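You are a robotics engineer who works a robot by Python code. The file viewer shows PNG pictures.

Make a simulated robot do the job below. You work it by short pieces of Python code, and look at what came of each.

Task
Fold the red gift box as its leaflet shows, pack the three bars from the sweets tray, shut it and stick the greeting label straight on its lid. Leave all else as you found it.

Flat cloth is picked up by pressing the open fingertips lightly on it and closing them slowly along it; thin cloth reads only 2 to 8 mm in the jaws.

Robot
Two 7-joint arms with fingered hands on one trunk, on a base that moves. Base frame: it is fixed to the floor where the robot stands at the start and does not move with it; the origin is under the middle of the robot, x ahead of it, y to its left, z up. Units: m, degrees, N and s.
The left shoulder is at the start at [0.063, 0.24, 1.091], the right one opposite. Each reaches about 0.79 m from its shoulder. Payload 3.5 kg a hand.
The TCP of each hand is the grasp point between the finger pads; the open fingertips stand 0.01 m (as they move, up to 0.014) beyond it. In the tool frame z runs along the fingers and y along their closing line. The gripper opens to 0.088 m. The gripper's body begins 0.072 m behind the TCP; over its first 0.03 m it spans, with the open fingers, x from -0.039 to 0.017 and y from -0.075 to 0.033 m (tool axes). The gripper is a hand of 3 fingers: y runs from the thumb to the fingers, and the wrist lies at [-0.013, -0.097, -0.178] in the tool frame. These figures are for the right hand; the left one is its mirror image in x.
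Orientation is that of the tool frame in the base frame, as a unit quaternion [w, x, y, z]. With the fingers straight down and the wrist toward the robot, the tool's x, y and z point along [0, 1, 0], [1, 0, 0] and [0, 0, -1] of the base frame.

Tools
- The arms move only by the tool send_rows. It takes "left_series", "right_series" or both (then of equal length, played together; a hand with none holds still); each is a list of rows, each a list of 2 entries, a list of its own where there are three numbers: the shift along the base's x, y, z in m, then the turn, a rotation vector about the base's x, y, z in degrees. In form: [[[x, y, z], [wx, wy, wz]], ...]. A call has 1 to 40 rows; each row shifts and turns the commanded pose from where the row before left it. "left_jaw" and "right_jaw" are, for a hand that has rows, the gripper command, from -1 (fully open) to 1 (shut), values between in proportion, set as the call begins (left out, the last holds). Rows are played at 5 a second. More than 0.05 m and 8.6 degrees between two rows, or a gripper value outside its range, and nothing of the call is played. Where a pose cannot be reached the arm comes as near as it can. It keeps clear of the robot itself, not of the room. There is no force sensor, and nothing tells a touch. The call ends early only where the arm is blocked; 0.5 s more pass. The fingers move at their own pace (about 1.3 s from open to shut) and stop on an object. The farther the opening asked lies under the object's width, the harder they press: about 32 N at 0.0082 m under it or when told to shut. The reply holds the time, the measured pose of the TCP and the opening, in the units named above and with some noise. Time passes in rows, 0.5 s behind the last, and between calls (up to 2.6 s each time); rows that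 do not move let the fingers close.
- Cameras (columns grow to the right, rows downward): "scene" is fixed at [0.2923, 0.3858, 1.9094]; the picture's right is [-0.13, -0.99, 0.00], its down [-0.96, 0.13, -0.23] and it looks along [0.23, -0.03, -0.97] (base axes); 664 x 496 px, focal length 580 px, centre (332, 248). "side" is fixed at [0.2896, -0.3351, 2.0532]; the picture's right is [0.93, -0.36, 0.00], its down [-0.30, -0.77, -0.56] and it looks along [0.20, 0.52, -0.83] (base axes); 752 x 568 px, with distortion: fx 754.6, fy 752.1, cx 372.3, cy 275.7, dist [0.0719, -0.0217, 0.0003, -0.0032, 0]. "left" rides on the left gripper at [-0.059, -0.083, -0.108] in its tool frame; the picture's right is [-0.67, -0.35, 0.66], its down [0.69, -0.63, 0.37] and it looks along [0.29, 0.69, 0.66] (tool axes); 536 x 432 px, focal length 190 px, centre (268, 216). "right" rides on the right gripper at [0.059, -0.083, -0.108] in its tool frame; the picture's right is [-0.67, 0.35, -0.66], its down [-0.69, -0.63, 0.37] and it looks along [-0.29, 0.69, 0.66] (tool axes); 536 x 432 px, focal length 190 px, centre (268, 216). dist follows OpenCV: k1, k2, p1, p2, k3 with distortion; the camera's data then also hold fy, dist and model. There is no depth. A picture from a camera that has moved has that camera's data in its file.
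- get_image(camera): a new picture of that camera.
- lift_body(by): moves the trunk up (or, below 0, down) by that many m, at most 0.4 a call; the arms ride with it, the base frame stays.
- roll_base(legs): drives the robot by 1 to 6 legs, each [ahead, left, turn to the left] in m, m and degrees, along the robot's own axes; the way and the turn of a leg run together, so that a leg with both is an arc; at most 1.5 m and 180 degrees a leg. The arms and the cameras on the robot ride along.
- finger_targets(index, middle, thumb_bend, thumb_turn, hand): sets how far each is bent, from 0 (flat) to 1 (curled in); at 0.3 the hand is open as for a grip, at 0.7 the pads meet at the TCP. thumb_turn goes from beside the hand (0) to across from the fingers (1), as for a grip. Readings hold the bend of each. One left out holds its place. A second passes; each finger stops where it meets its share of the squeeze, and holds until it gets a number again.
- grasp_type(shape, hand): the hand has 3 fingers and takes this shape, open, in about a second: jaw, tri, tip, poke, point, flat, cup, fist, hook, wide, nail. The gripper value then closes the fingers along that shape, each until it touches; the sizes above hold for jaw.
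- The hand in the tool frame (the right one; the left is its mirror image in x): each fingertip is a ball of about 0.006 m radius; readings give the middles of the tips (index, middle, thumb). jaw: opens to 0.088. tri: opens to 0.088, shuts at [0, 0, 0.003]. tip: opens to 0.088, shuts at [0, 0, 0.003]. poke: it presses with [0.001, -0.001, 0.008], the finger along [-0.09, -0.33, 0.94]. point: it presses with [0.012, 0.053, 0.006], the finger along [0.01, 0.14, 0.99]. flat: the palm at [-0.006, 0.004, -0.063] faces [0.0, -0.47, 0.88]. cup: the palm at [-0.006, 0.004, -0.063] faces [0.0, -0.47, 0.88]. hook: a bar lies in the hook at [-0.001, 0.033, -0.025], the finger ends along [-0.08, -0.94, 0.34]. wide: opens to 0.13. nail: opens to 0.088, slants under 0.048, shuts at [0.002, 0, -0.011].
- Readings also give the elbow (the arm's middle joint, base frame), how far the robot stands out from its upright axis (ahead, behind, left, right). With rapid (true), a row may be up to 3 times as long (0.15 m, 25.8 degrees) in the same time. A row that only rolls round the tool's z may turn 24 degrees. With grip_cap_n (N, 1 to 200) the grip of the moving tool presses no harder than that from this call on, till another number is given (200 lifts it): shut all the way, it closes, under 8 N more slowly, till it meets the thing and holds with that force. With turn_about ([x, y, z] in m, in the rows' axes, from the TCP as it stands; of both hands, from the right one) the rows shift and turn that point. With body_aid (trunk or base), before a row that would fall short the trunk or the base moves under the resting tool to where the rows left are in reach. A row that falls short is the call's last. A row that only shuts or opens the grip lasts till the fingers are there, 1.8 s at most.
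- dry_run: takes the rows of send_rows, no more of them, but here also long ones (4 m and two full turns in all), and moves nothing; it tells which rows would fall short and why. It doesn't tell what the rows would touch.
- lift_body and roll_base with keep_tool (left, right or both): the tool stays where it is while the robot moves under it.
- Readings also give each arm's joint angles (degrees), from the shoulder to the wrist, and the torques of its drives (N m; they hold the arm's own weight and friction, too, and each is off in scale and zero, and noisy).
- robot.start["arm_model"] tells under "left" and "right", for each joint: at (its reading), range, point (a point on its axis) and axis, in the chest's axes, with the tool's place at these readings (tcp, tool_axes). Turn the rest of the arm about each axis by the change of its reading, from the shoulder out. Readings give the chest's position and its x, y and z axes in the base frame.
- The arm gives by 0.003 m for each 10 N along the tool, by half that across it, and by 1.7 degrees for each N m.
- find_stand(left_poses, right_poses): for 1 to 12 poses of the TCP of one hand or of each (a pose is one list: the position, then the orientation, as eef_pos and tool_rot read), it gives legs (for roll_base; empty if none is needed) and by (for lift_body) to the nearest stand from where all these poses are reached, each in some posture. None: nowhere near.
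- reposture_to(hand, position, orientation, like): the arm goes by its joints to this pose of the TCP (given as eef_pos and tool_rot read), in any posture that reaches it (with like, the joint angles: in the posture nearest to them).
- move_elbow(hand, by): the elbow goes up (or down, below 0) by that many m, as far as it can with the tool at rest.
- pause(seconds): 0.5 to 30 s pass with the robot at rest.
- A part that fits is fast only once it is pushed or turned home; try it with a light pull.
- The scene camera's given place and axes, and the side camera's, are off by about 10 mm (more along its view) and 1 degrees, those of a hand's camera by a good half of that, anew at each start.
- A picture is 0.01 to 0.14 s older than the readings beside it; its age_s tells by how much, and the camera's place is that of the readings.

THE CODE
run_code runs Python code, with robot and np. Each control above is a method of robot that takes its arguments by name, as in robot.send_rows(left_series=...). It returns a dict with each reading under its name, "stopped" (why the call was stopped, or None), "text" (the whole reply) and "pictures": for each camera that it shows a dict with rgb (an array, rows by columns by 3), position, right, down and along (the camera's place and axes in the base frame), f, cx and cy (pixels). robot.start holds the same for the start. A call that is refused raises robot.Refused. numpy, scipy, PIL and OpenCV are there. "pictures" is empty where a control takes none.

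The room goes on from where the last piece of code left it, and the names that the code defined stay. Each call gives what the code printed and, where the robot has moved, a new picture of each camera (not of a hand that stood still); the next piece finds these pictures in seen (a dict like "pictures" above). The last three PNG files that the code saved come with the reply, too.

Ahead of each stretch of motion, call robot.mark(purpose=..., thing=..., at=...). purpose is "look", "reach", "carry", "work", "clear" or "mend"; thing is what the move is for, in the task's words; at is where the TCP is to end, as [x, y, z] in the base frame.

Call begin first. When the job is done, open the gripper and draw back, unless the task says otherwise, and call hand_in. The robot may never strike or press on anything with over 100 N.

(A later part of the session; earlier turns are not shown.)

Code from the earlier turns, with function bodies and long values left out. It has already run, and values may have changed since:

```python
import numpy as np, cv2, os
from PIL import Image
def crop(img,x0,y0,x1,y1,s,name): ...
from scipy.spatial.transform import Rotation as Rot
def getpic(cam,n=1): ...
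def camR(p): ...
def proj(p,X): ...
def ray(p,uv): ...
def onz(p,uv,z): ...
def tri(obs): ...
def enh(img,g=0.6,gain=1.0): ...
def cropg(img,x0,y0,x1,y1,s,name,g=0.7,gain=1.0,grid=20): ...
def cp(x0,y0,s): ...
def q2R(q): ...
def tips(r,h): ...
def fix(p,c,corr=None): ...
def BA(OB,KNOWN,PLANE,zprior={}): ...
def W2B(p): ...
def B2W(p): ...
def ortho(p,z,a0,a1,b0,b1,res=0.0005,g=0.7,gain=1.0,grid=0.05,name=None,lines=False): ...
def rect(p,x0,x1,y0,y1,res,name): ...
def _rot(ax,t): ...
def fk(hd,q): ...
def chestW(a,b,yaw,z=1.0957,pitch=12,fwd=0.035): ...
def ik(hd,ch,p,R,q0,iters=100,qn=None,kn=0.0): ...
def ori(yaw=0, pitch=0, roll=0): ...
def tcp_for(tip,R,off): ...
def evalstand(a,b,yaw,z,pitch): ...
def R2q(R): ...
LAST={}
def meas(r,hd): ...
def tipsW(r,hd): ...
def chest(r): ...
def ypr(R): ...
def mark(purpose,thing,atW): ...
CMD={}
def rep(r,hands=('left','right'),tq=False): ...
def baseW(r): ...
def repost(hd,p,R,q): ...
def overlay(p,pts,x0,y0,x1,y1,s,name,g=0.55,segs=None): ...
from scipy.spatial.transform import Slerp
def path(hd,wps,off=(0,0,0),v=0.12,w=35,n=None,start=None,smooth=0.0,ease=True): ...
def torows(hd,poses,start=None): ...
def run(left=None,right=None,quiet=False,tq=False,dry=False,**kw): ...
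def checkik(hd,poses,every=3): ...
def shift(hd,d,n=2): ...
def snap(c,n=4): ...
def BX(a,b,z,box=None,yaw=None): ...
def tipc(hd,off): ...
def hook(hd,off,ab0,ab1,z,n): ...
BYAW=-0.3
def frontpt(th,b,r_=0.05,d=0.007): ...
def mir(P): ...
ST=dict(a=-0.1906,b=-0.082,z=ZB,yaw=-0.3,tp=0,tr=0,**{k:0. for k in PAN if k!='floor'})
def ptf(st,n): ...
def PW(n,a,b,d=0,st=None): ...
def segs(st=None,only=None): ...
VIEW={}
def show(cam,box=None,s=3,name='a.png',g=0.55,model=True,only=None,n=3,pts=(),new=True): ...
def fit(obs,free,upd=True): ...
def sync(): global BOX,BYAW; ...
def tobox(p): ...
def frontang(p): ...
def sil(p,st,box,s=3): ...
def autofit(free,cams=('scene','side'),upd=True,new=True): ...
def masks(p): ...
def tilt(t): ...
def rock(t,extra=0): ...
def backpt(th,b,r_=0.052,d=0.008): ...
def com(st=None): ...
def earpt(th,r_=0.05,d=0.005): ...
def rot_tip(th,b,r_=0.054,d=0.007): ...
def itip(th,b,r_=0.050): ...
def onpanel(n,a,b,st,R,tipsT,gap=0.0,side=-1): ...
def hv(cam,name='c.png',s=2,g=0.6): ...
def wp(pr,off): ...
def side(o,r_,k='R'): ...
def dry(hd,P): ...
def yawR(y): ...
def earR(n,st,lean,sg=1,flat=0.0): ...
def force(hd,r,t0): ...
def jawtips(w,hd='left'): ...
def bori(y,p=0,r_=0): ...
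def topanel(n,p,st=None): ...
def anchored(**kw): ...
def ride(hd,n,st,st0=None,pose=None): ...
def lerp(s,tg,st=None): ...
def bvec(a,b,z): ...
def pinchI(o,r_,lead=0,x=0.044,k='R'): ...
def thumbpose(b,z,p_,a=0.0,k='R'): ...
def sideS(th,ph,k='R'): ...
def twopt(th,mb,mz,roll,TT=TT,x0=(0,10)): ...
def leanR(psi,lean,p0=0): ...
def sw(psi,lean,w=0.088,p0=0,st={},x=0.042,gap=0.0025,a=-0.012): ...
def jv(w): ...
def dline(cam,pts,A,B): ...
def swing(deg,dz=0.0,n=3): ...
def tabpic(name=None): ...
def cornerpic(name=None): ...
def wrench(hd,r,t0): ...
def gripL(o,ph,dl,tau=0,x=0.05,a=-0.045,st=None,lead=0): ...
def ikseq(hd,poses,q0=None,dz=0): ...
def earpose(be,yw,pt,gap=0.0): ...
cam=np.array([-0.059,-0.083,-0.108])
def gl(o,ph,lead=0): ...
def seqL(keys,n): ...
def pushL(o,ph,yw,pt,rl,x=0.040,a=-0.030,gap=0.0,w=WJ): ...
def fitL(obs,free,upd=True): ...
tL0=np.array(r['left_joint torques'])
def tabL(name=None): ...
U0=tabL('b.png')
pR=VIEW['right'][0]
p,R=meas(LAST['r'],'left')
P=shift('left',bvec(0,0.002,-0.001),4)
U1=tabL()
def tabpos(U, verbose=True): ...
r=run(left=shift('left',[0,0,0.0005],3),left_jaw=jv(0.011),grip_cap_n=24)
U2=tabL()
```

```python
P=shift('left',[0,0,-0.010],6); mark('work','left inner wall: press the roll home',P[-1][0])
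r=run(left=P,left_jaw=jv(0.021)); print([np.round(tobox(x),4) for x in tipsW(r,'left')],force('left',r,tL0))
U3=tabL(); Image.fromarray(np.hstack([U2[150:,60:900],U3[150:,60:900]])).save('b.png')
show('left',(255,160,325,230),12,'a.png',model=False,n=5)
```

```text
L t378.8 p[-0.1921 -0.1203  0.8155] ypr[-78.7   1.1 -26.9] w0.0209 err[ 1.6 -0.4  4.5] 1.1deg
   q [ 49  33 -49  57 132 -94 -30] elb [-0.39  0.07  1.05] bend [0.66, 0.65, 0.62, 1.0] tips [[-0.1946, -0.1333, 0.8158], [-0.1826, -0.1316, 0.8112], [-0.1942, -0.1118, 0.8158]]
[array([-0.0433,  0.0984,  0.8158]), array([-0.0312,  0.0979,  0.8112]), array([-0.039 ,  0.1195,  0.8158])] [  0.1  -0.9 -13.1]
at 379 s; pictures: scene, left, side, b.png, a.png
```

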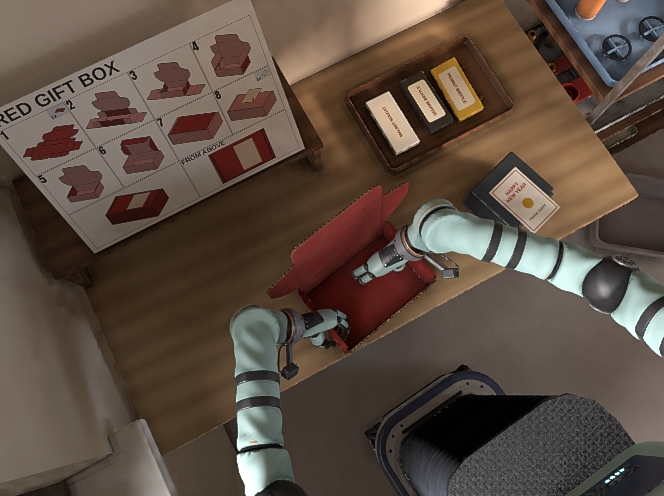

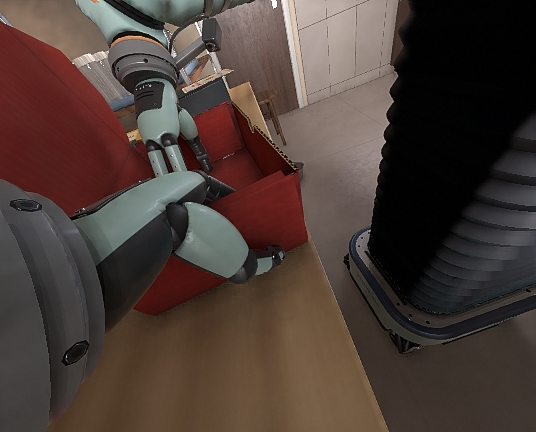

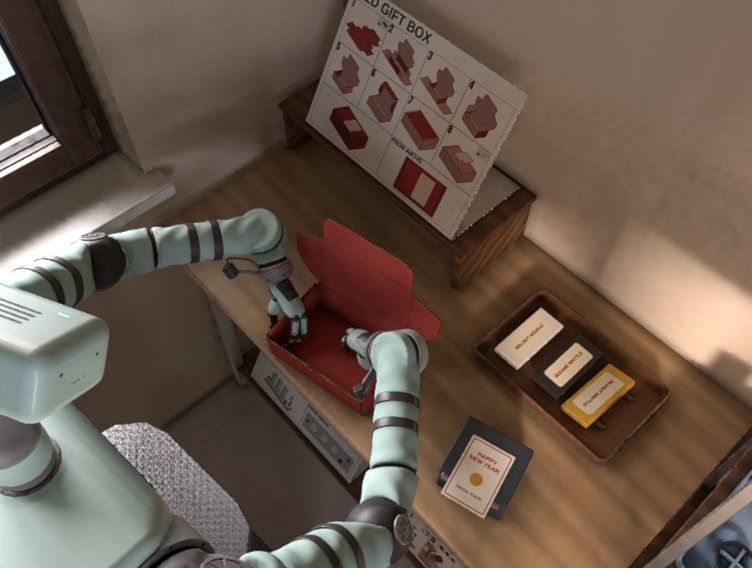

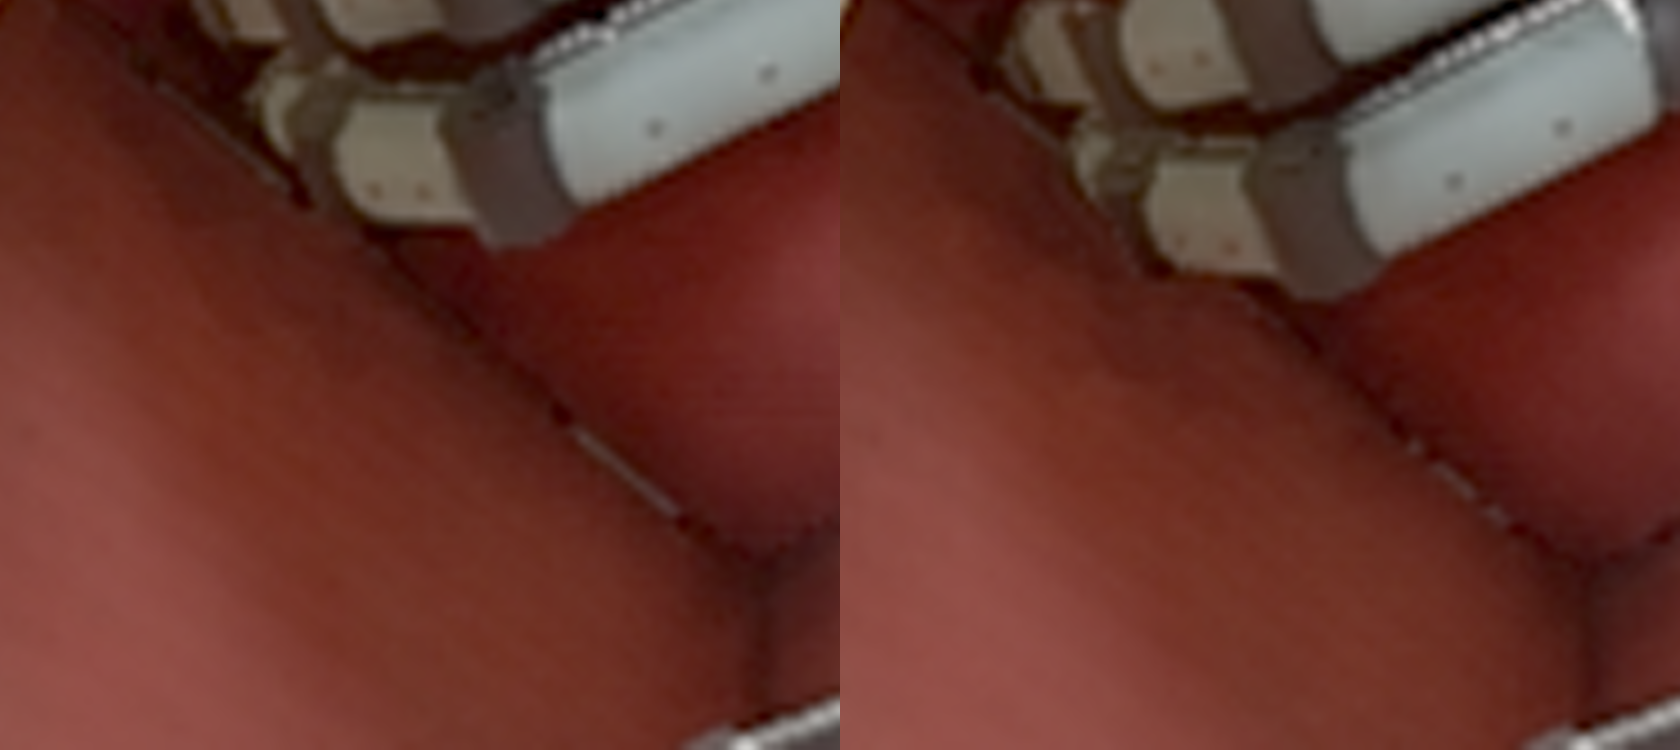

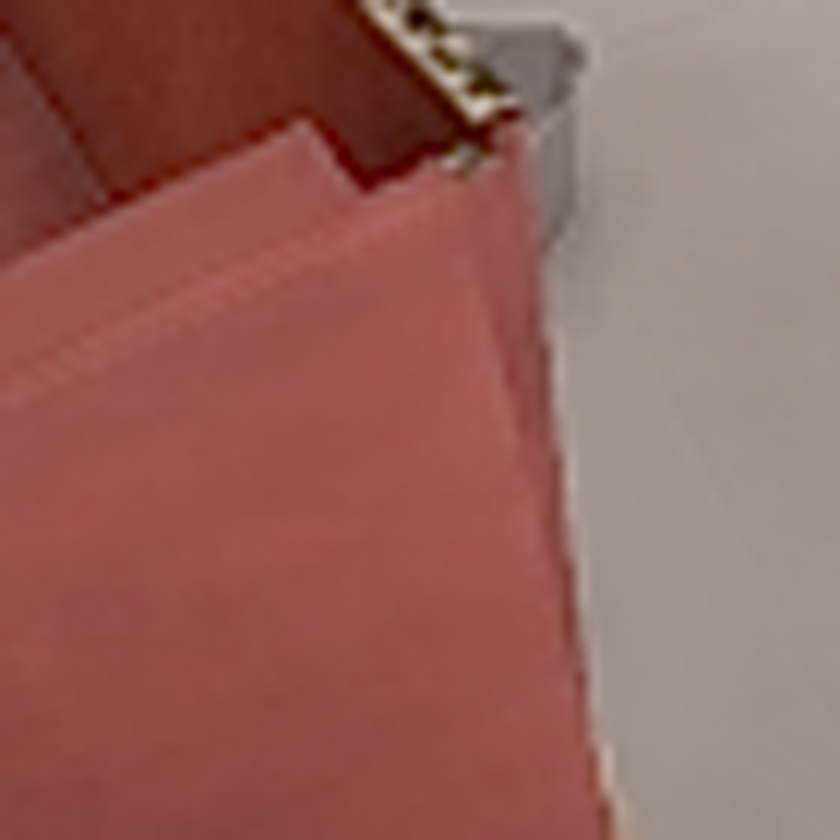

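```python
r=run(left=shift('left',[0,0,-0.002],3),left_jaw=jv(0.044),grip_cap_n=200); print(force('left',r,tL0))
P=path('left',[(BX(-0.034,0.108,0.845),bori(-88,1,-22))],n=5); mark('clear','left inner wall: let go and check the lock',P[-1][0])
r=run(left=P); print([np.round(tobox(x),4) for x in tipsW(r,'left')])
ST.update(OL=90,SL=90,IL=90)
show('right',(190,10,380,210),5,'b.png',model=False)
show('left',(100,60,400,360),3,'a.png',model=False,n=5)
```

```text
L t380.4 p[-0.1923 -0.1195  0.8161] ypr[-78.7   1.1 -26.8] w0.0443 err[1.4 0.4 7.1] 1.2deg
   q [ 49  33 -49  57 132 -94 -31] elb [-0.39  0.07  1.05] bend [0.5, 0.51, 0.5, 1.0] tips [[-0.1925, -0.1473, 0.8163], [-0.1793, -0.1446, 0.811], [-0.1985, -0.0912, 0.8138]]
[  0.4  -2.9 -19. ]
L t381.8 p[-0.1883 -0.1221  0.8447] ypr[-77.4   1.2 -21.9] w0.0440 err[-1.1  0.1 -0.3] 0.3deg
   q [ 48  38 -48  70 127 -89 -26] elb [-0.39  0.1   1.06] bend [0.5, 0.5, 0.5, 1.0] tips [[-0.1878, -0.15, 0.8444], [-0.1753, -0.1485, 0.8377], [-0.1949, -0.0939, 0.8423]]
[array([-0.0397,  0.0809,  0.8444]), array([-0.0271,  0.08  ,  0.8377]), array([-0.0365,  0.1372,  0.8423])]
at 382 s; pictures: scene, left, side, b.png, a.png
```

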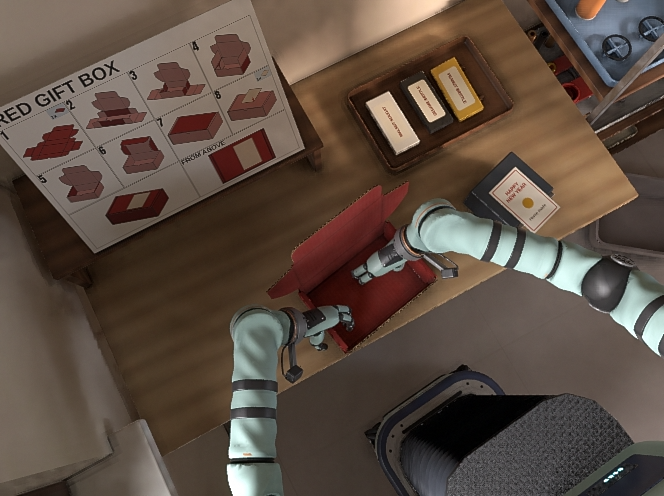

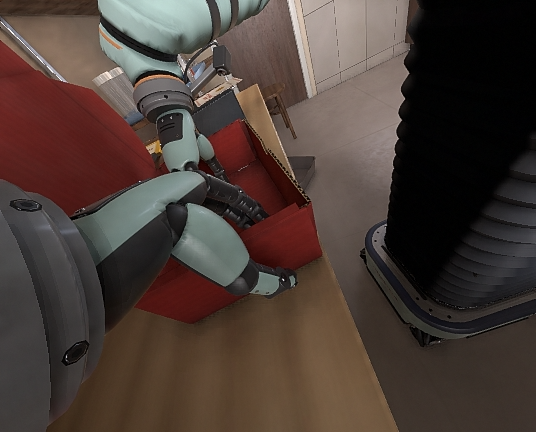

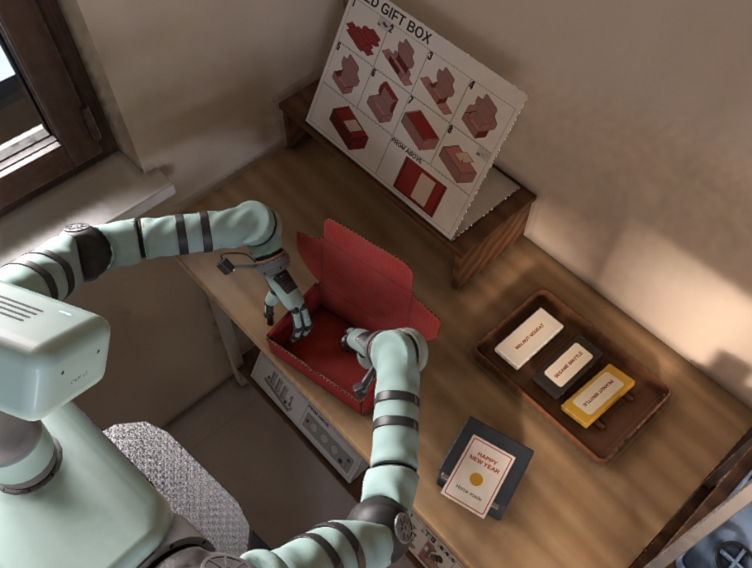

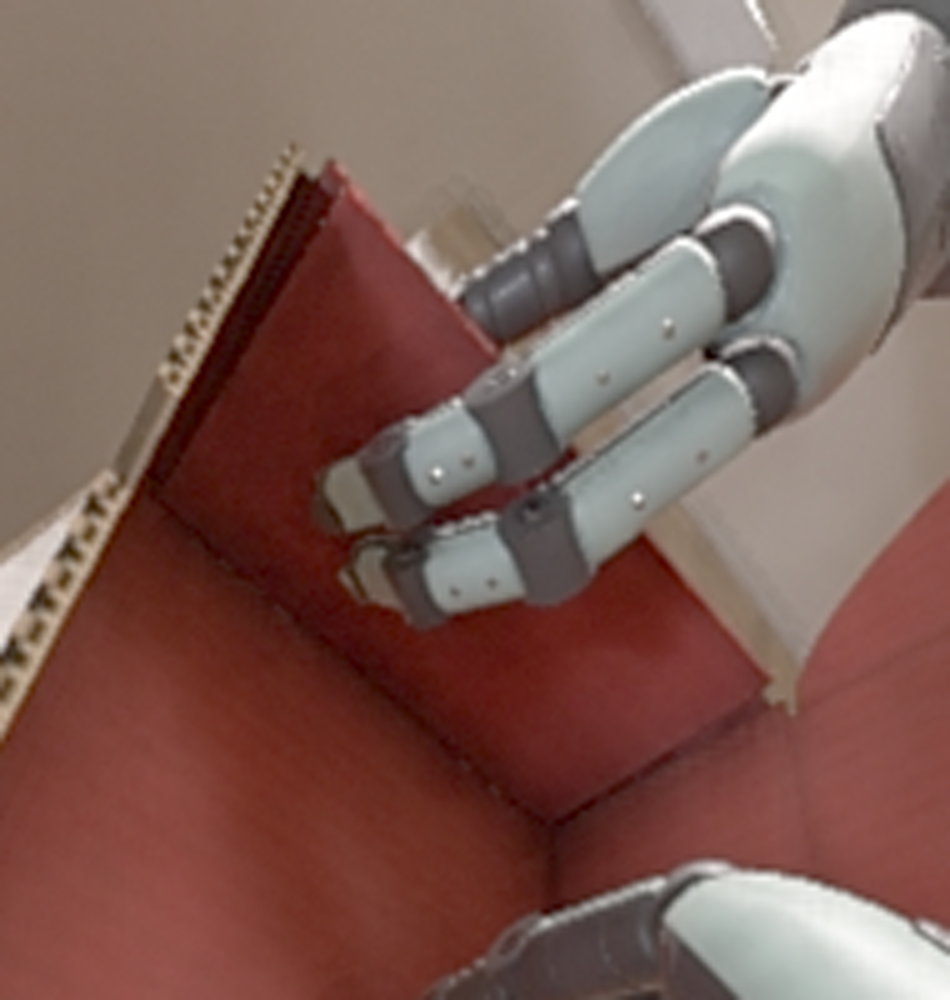

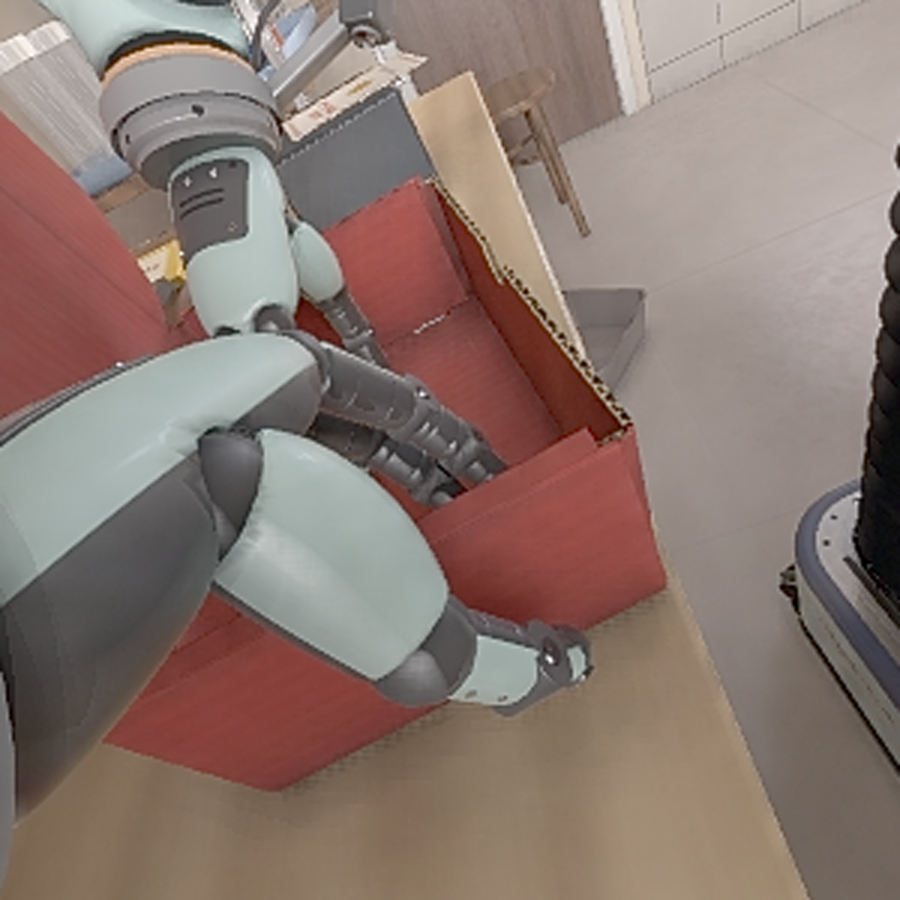

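```python
ps=snap('scene',8); pd=snap('side',8)
a=ortho(ps,0.823,0.03,0.28,-0.72,-0.35,res=0.0004,g=0.6,lines=False)
b=ortho(pd,0.823,0.03,0.28,-0.72,-0.35,res=0.0004,g=0.6,lines=False)
Image.fromarray(np.vstack([a,b])).save('a.png')
im=enh(ps['rgb'],0.7,1.2).astype(np.uint8)[0:260,0:310]; Image.fromarray(cv2.resize(im,None,fx=4,fy=4,interpolation=cv2.INTER_CUBIC)).save('b.png')
im=enh(pd['rgb'],0.55,1.0).astype(np.uint8)[280:470,465:680]; Image.fromarray(cv2.resize(im,None,fx=5,fy=5,interpolation=cv2.INTER_CUBIC)).save('c.png')
```

```text
at 382 s; pictures: a.png, b.png, c.png
```

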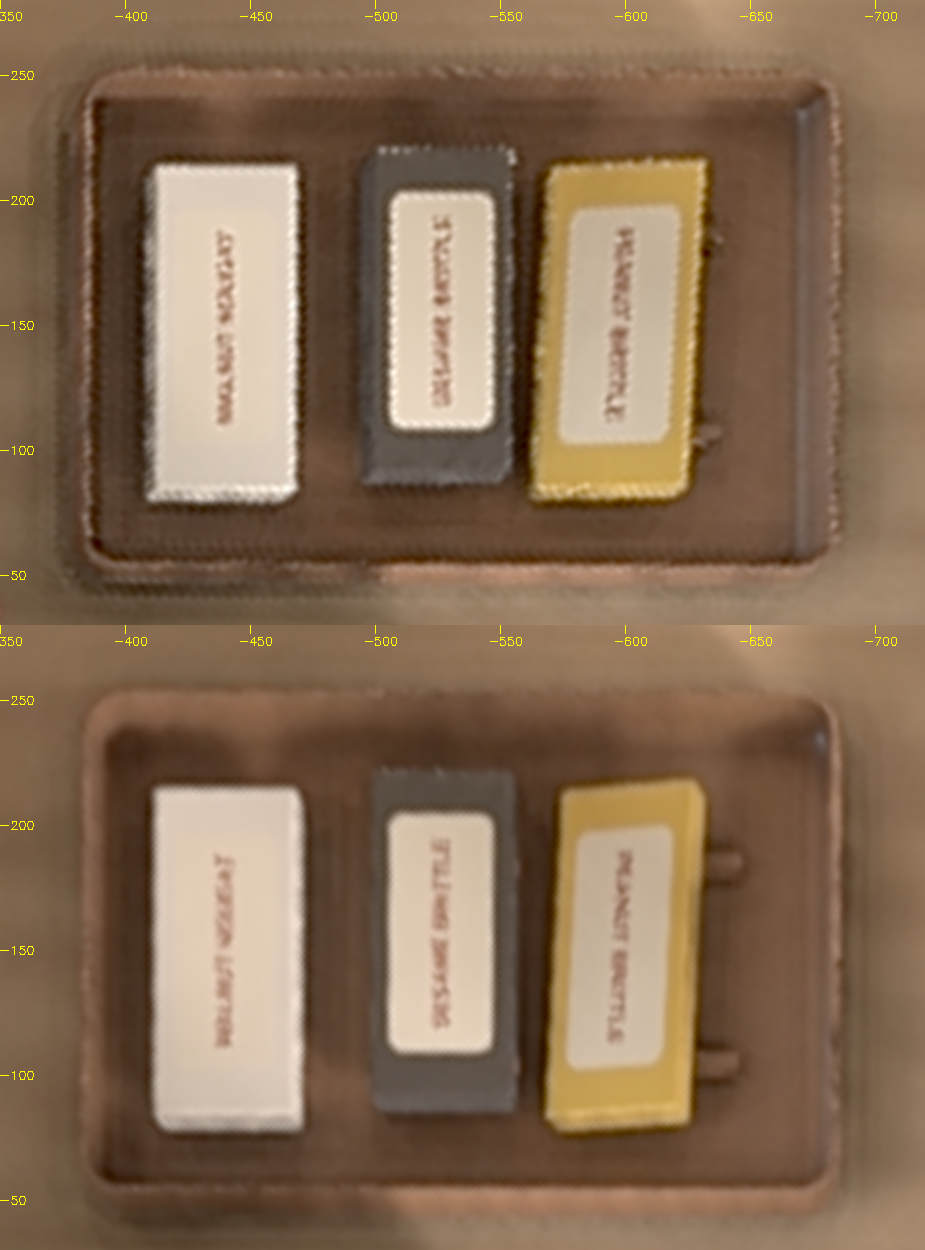

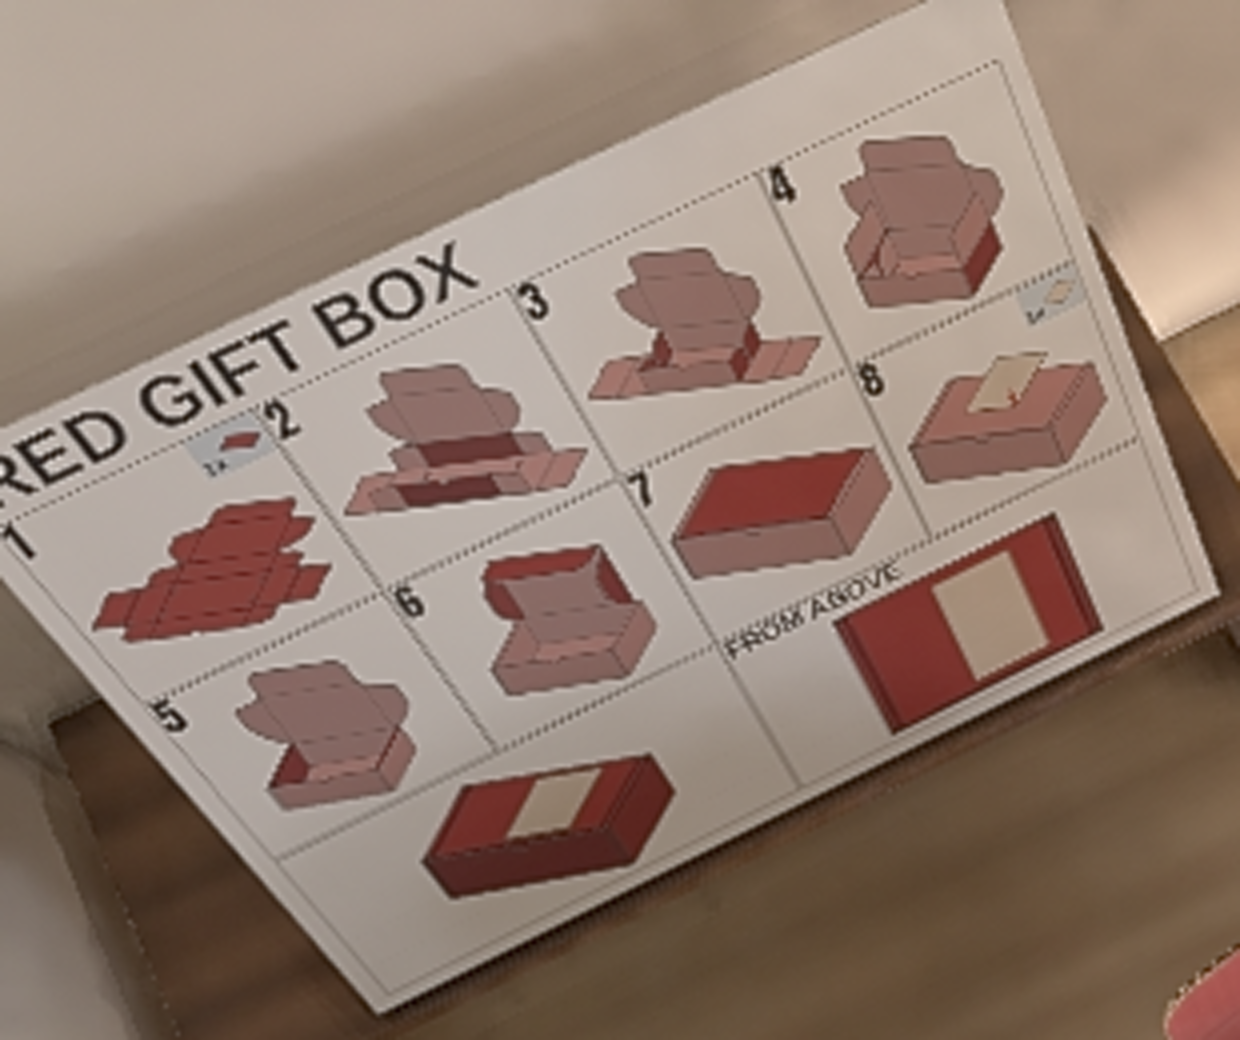

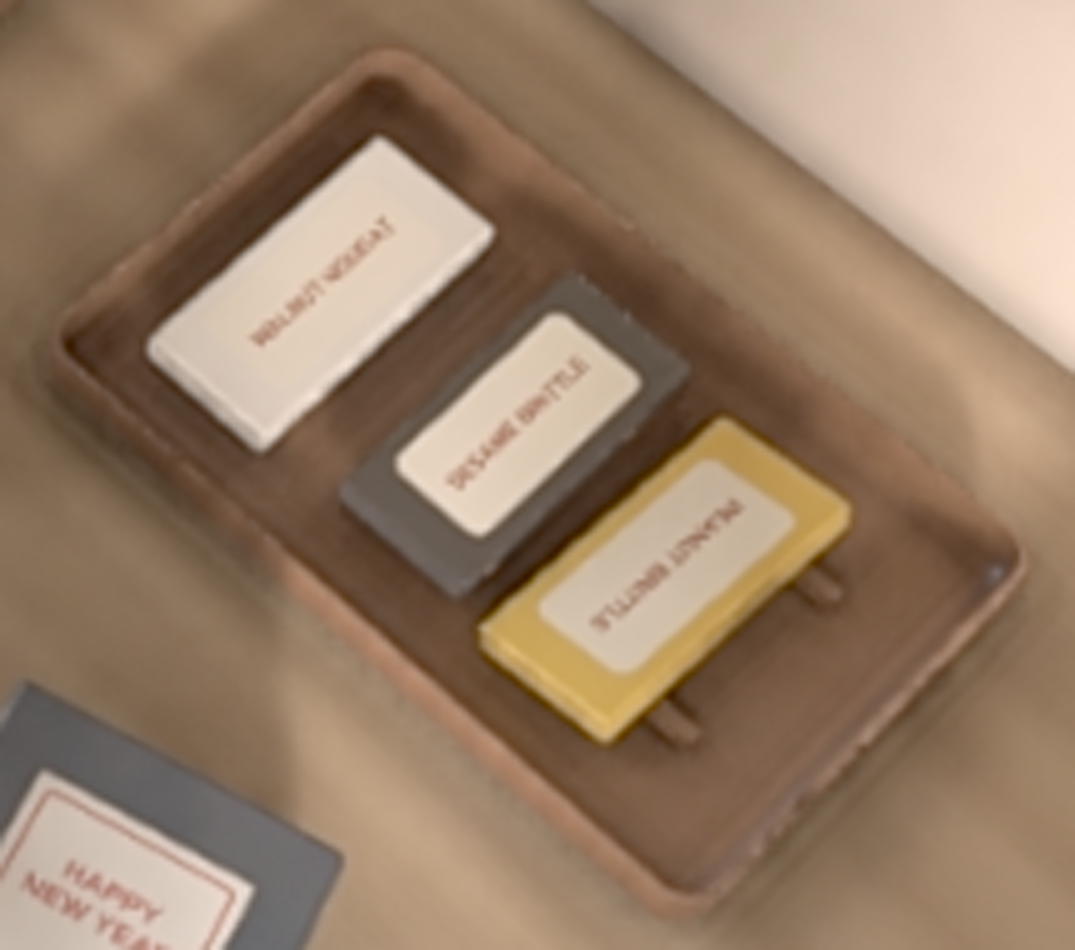

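```python
show('scene',(250,170,450,370),5,'a.png',n=6,only=['floor','B','lid','DL','DR','T','F','OL'])
show('side',(260,205,460,405),5,'b.png',n=6,only=['floor','B','lid','DL','DR','T','F','OL'])
show('right',(300,30,536,260),4,'c.png',n=4,only=['floor','B','lid','DL','DR','T','F','OL'])
```

```text
at 382 s; pictures: a.png, b.png, c.png
```

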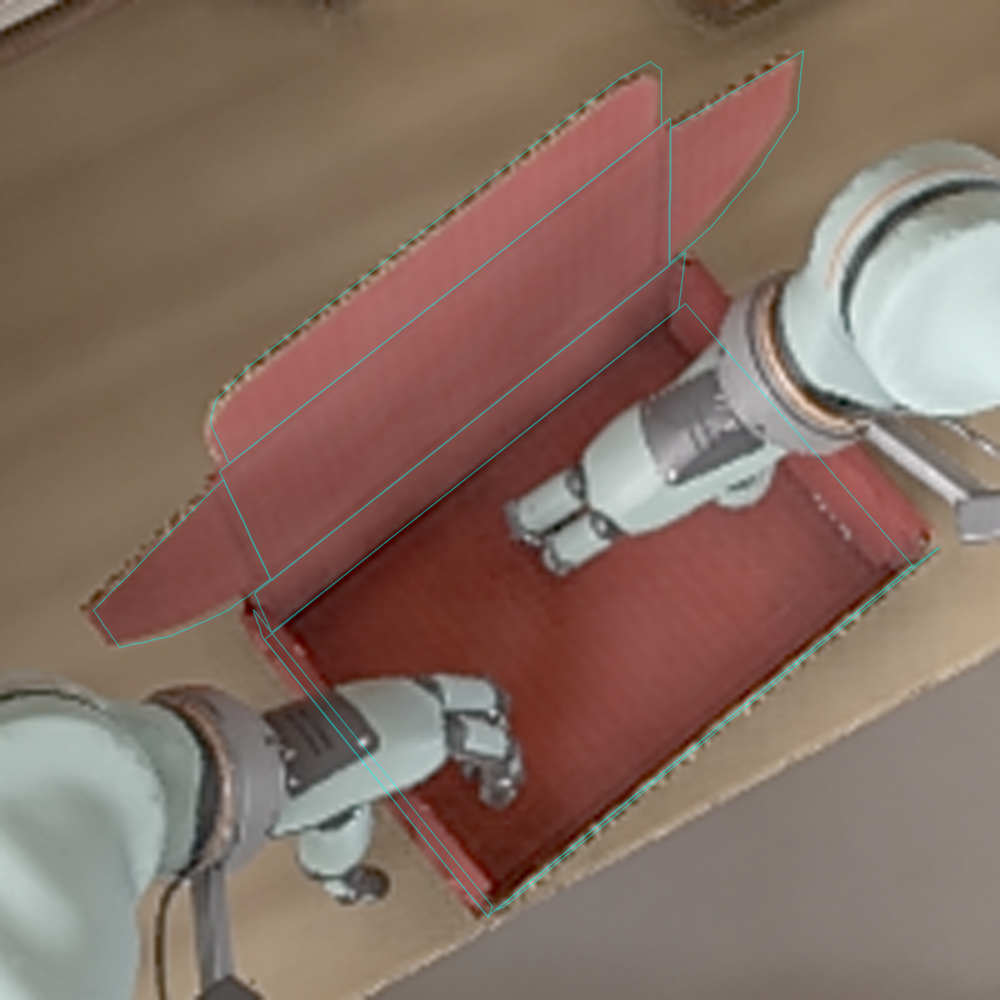

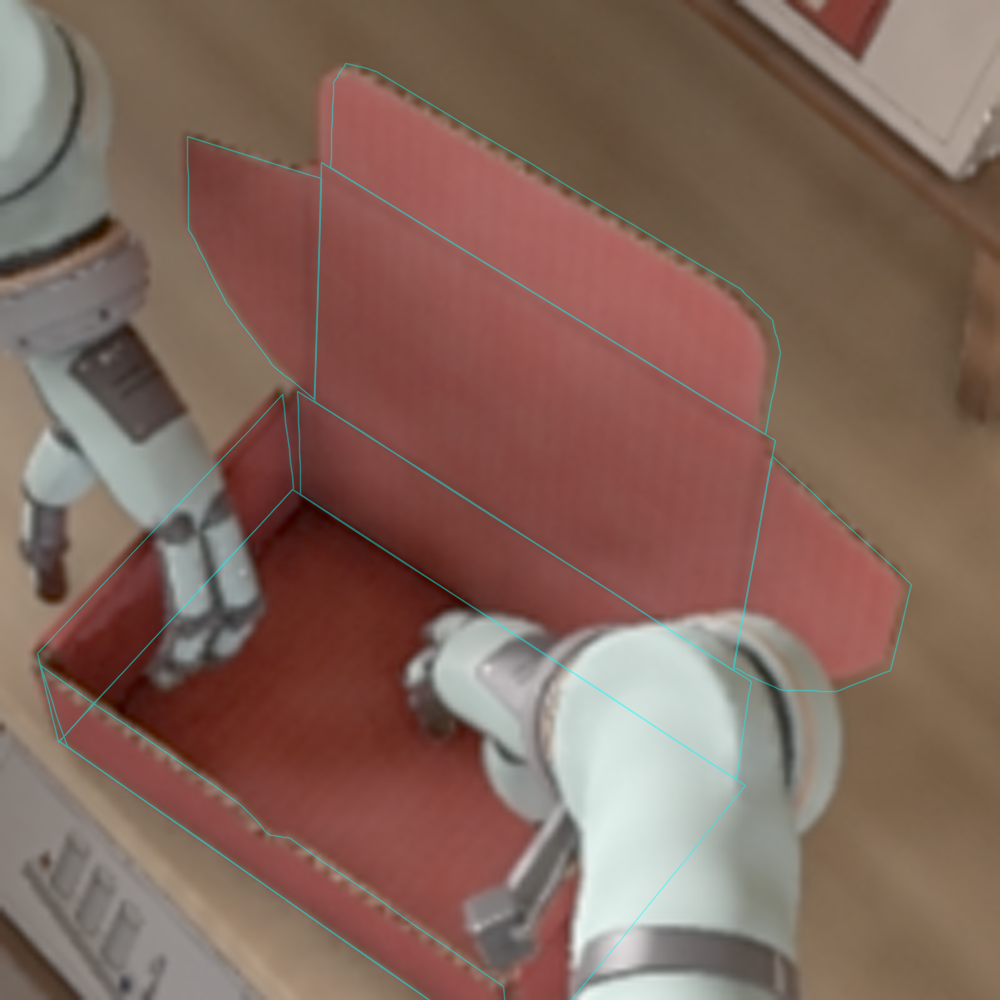

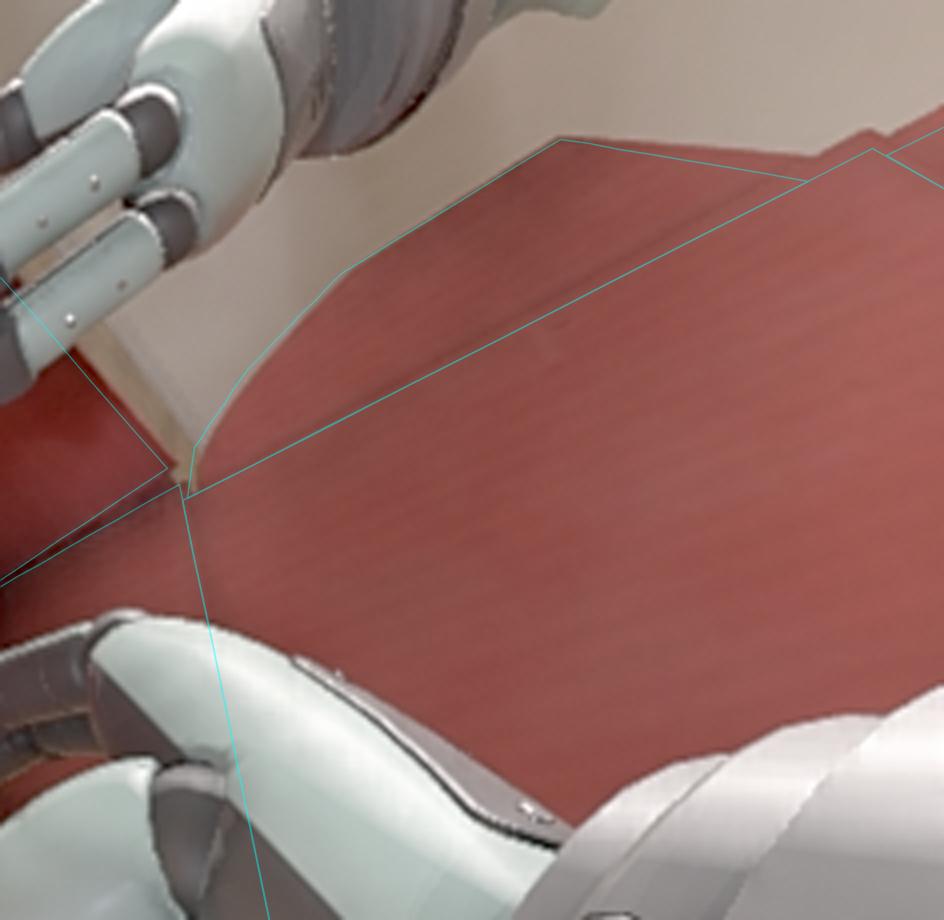

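```python
obs=[('scene',(85,607),'DL',0.246,0.157),('scene',(797,57),'DR',0.246,-0.157),('side',(188,140),'DL',0.246,0.157),('side',(900,587),'DR',0.246,-0.157),('right',(562,137),'DL',0.246,0.157),('right',(868,130),'lid',0.2735,0.097),
('scene',(487,912),'F',-0.137,0.105),('scene',(933,542),'F',-0.137,-0.105),('side',(42,665),'F',-0.137,0.105)]
fitL(obs,['a','b','yaw','lid'])
def gripT(tau,dl=35,lead=0,x=0.040,b=0.079,lid=None):
    st=dict(ST,T=tau); 
    if lid is not None: st['lid']=lid
    Rp,t=ptf(dict(st,T=tau+lead),'T'); u=Rp[:,0]; nin=Rp[:,2]; bb=Rp[:,1]; d=np.radians(dl)
    z=-np.cos(d)*bb-np.sin(d)*u; y=-nin
    return PW('T',0.2735+x,b,-0.001,st),np.column_stack([np.cross(y,z),y,z])
for dl in (25,35):
    print('delta',dl)
    g0=gripT(0,dl); pre=(g0[0]-g0[1][:,2]*0.035,g0[1])
    P0=path('left',[(BX(-0.03,0.125,0.90),bori(-80,10,-10)),(BX(0.02,0.14,1.0),Slerp([0,1],Rot.from_matrix([bori(-80,10,-10),pre[1]]))(0.7).as_matrix()),pre],n=12)
    P=[gripT(t_,dl,lead=l_) for t_,l_ in [(0,0),(15,10),(35,15),(60,15),(85,14),(112,12)]]
    for o_ in ikseq('left',P0+P)[2::2]: print('  ',*o_)
    p,R=P[-1]; print('cam',np.round(tobox(p+R@cam),3),'tcp',np.round(tobox(p),3),'thumb base',np.round(tobox(p+R@[0,-0.035,-0.06]),3),'knuckle',np.round(tobox(p+R@[0.02,0.03,-0.055]),3))
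```

```text
{'a': -0.1322, 'b': -0.2196, 'yaw': 10.1203, 'lid': -0.9768} [ 0.8  1.4  1.3  0.1 -1.1 -1.3  0.6 -0.4 -0.8 -0.8  0.3  1.3  1.5 -1.7
 -0.4  1.1 -0.5 -1.8]
delta 25
   [ 38  50 -37  90 121 -71 -23] 0.0 43 [-0.45  0.15  1.07] [-0.19  0.04  1.06]
   [ 36  52 -34  90 125 -64 -11] 0.0 38 [-0.46  0.17  1.07] [-0.19  0.07  1.07]
   [ 35  56 -33  93 125 -53   5] 0.0 38 [-0.48  0.18  1.08] [-0.2   0.08  1.08]
   [ 36  60 -35  96 120 -41  24] 0.0001 43 [-0.48  0.19  1.1 ] [-0.21  0.08  1.09]
   [ 46  62 -44  94 110 -30  49] 0.0001 49 [-0.45  0.19  1.13] [-0.19  0.06  1.12]
   [ 54  59 -53  94  93 -23  70] 0.0001 50 [-0.42  0.17  1.14] [-0.18  0.02  1.12]
   [ 33  49 -41  95  38  16  51] 0.0 49 [-0.47  0.15  1.05] [-0.22  0.01  1.02]
   [ 35  35 -42  65  -5  77  14] 0.0001 57 [-0.44  0.09  1.01] [-0.18  0.02  0.91]
cam [0.001 0.152 0.874] tcp [0.047 0.079 0.995] thumb base [0.042 0.133 0.952] knuckle [0.028 0.137 1.018]
delta 35
   [ 38  50 -37  91 120 -71 -22] 0.0 44 [-0.45  0.16  1.07] [-0.19  0.04  1.06]
   [ 37  54 -35  92 121 -63  -8] 0.0 43 [-0.46  0.17  1.08] [-0.2   0.06  1.07]
   [ 37  58 -35  96 117 -52  12] 0.0 46 [-0.47  0.18  1.09] [-0.21  0.07  1.09]
   [ 41  62 -39  99 108 -42  37] 0.0001 45 [-0.47  0.19  1.12] [-0.21  0.07  1.12]
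   [ 51  62 -44  96  98 -40  64] 0.0 47 [-0.44  0.18  1.14] [-0.18  0.05  1.15]
   [ 54  57 -49  95  86 -39  79] 0.0 49 [-0.41  0.16  1.14] [-0.17  0.01  1.14]
   [ 26  42 -29 102  18  -4  67] 0.0001 41 [-0.49  0.13  1.01] [-0.24 -0.    1.04]
   [ 24  24 -22  73 -19  64  21] 0.0001 47 [-0.49  0.06  0.96] [-0.21  0.    0.91]
cam [-0.009  0.134  0.868] tcp [0.047 0.079 0.995] thumb base [0.034 0.128 0.947] knuckle [0.02  0.136 1.013]
at 382 s; pictures: none, as the robot has not moved
```

```python
DT=25
g0=gripT(0,DT); pre=(g0[0]-g0[1][:,2]*0.032,g0[1]); print(tobox(g0[0]),tobox(pre[0]))
Ra=bori(-82,8,-14); sl=Slerp([0,1],Rot.from_matrix([Ra,pre[1]]))
P=path('left',[(BX(-0.028,0.112,0.895),Ra),(BX(0.012,0.135,0.995),sl(0.55).as_matrix()),(BX(0.065,0.128,1.058),sl(0.92).as_matrix()),pre],v=0.14,w=40,smooth=0.15)
checkik('left',P); print(len(P))
mark('reach','tuck flap: its left end',g0[0])
r=run(left=P,left_jaw=jv(0.032))
show('left',(130,60,430,380),3,'a.png',only=['B','lid','DL','T'],pts=[g0[0]]+list(tipsW(r,'left')))
show('scene',(250,220,350,320),9,'b.png',only=['B','lid','DL','T'],pts=[g0[0]]+list(tipsW(r,'left')))
show('side',(270,180,390,290),8,'c.png',only=['B','lid','DL','T'],pts=[g0[0]]+list(tipsW(r,'left')))
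```

```text
[0.09049103 0.079      1.04508541] [0.09166425 0.10800185 1.05855821]
left ik err 0.0000 margin 35 [ 39.  54. -34.  89. 129. -62.  -0.] end [ 52.  62. -50.  94. 103. -26.  62.] elbow [-0.43  0.18  1.15]
18
L t385.9 p[-0.06   -0.0971  1.0607] ypr[ 20.3 -11.5 -64.8] w0.0307 err[1.  0.1 2.1] 0.3deg
   q [ 53  63 -52  94 104 -25  62] elb [-0.43  0.18  1.16] bend [0.55, 0.56, 0.56, 1.0] tips [[-0.0372, -0.0978, 1.062], [-0.0392, -0.0922, 1.0493], [-0.0828, -0.1037, 1.0609]]
at 386 s; pictures: scene, left, side, a.png, b.png, c.png
```

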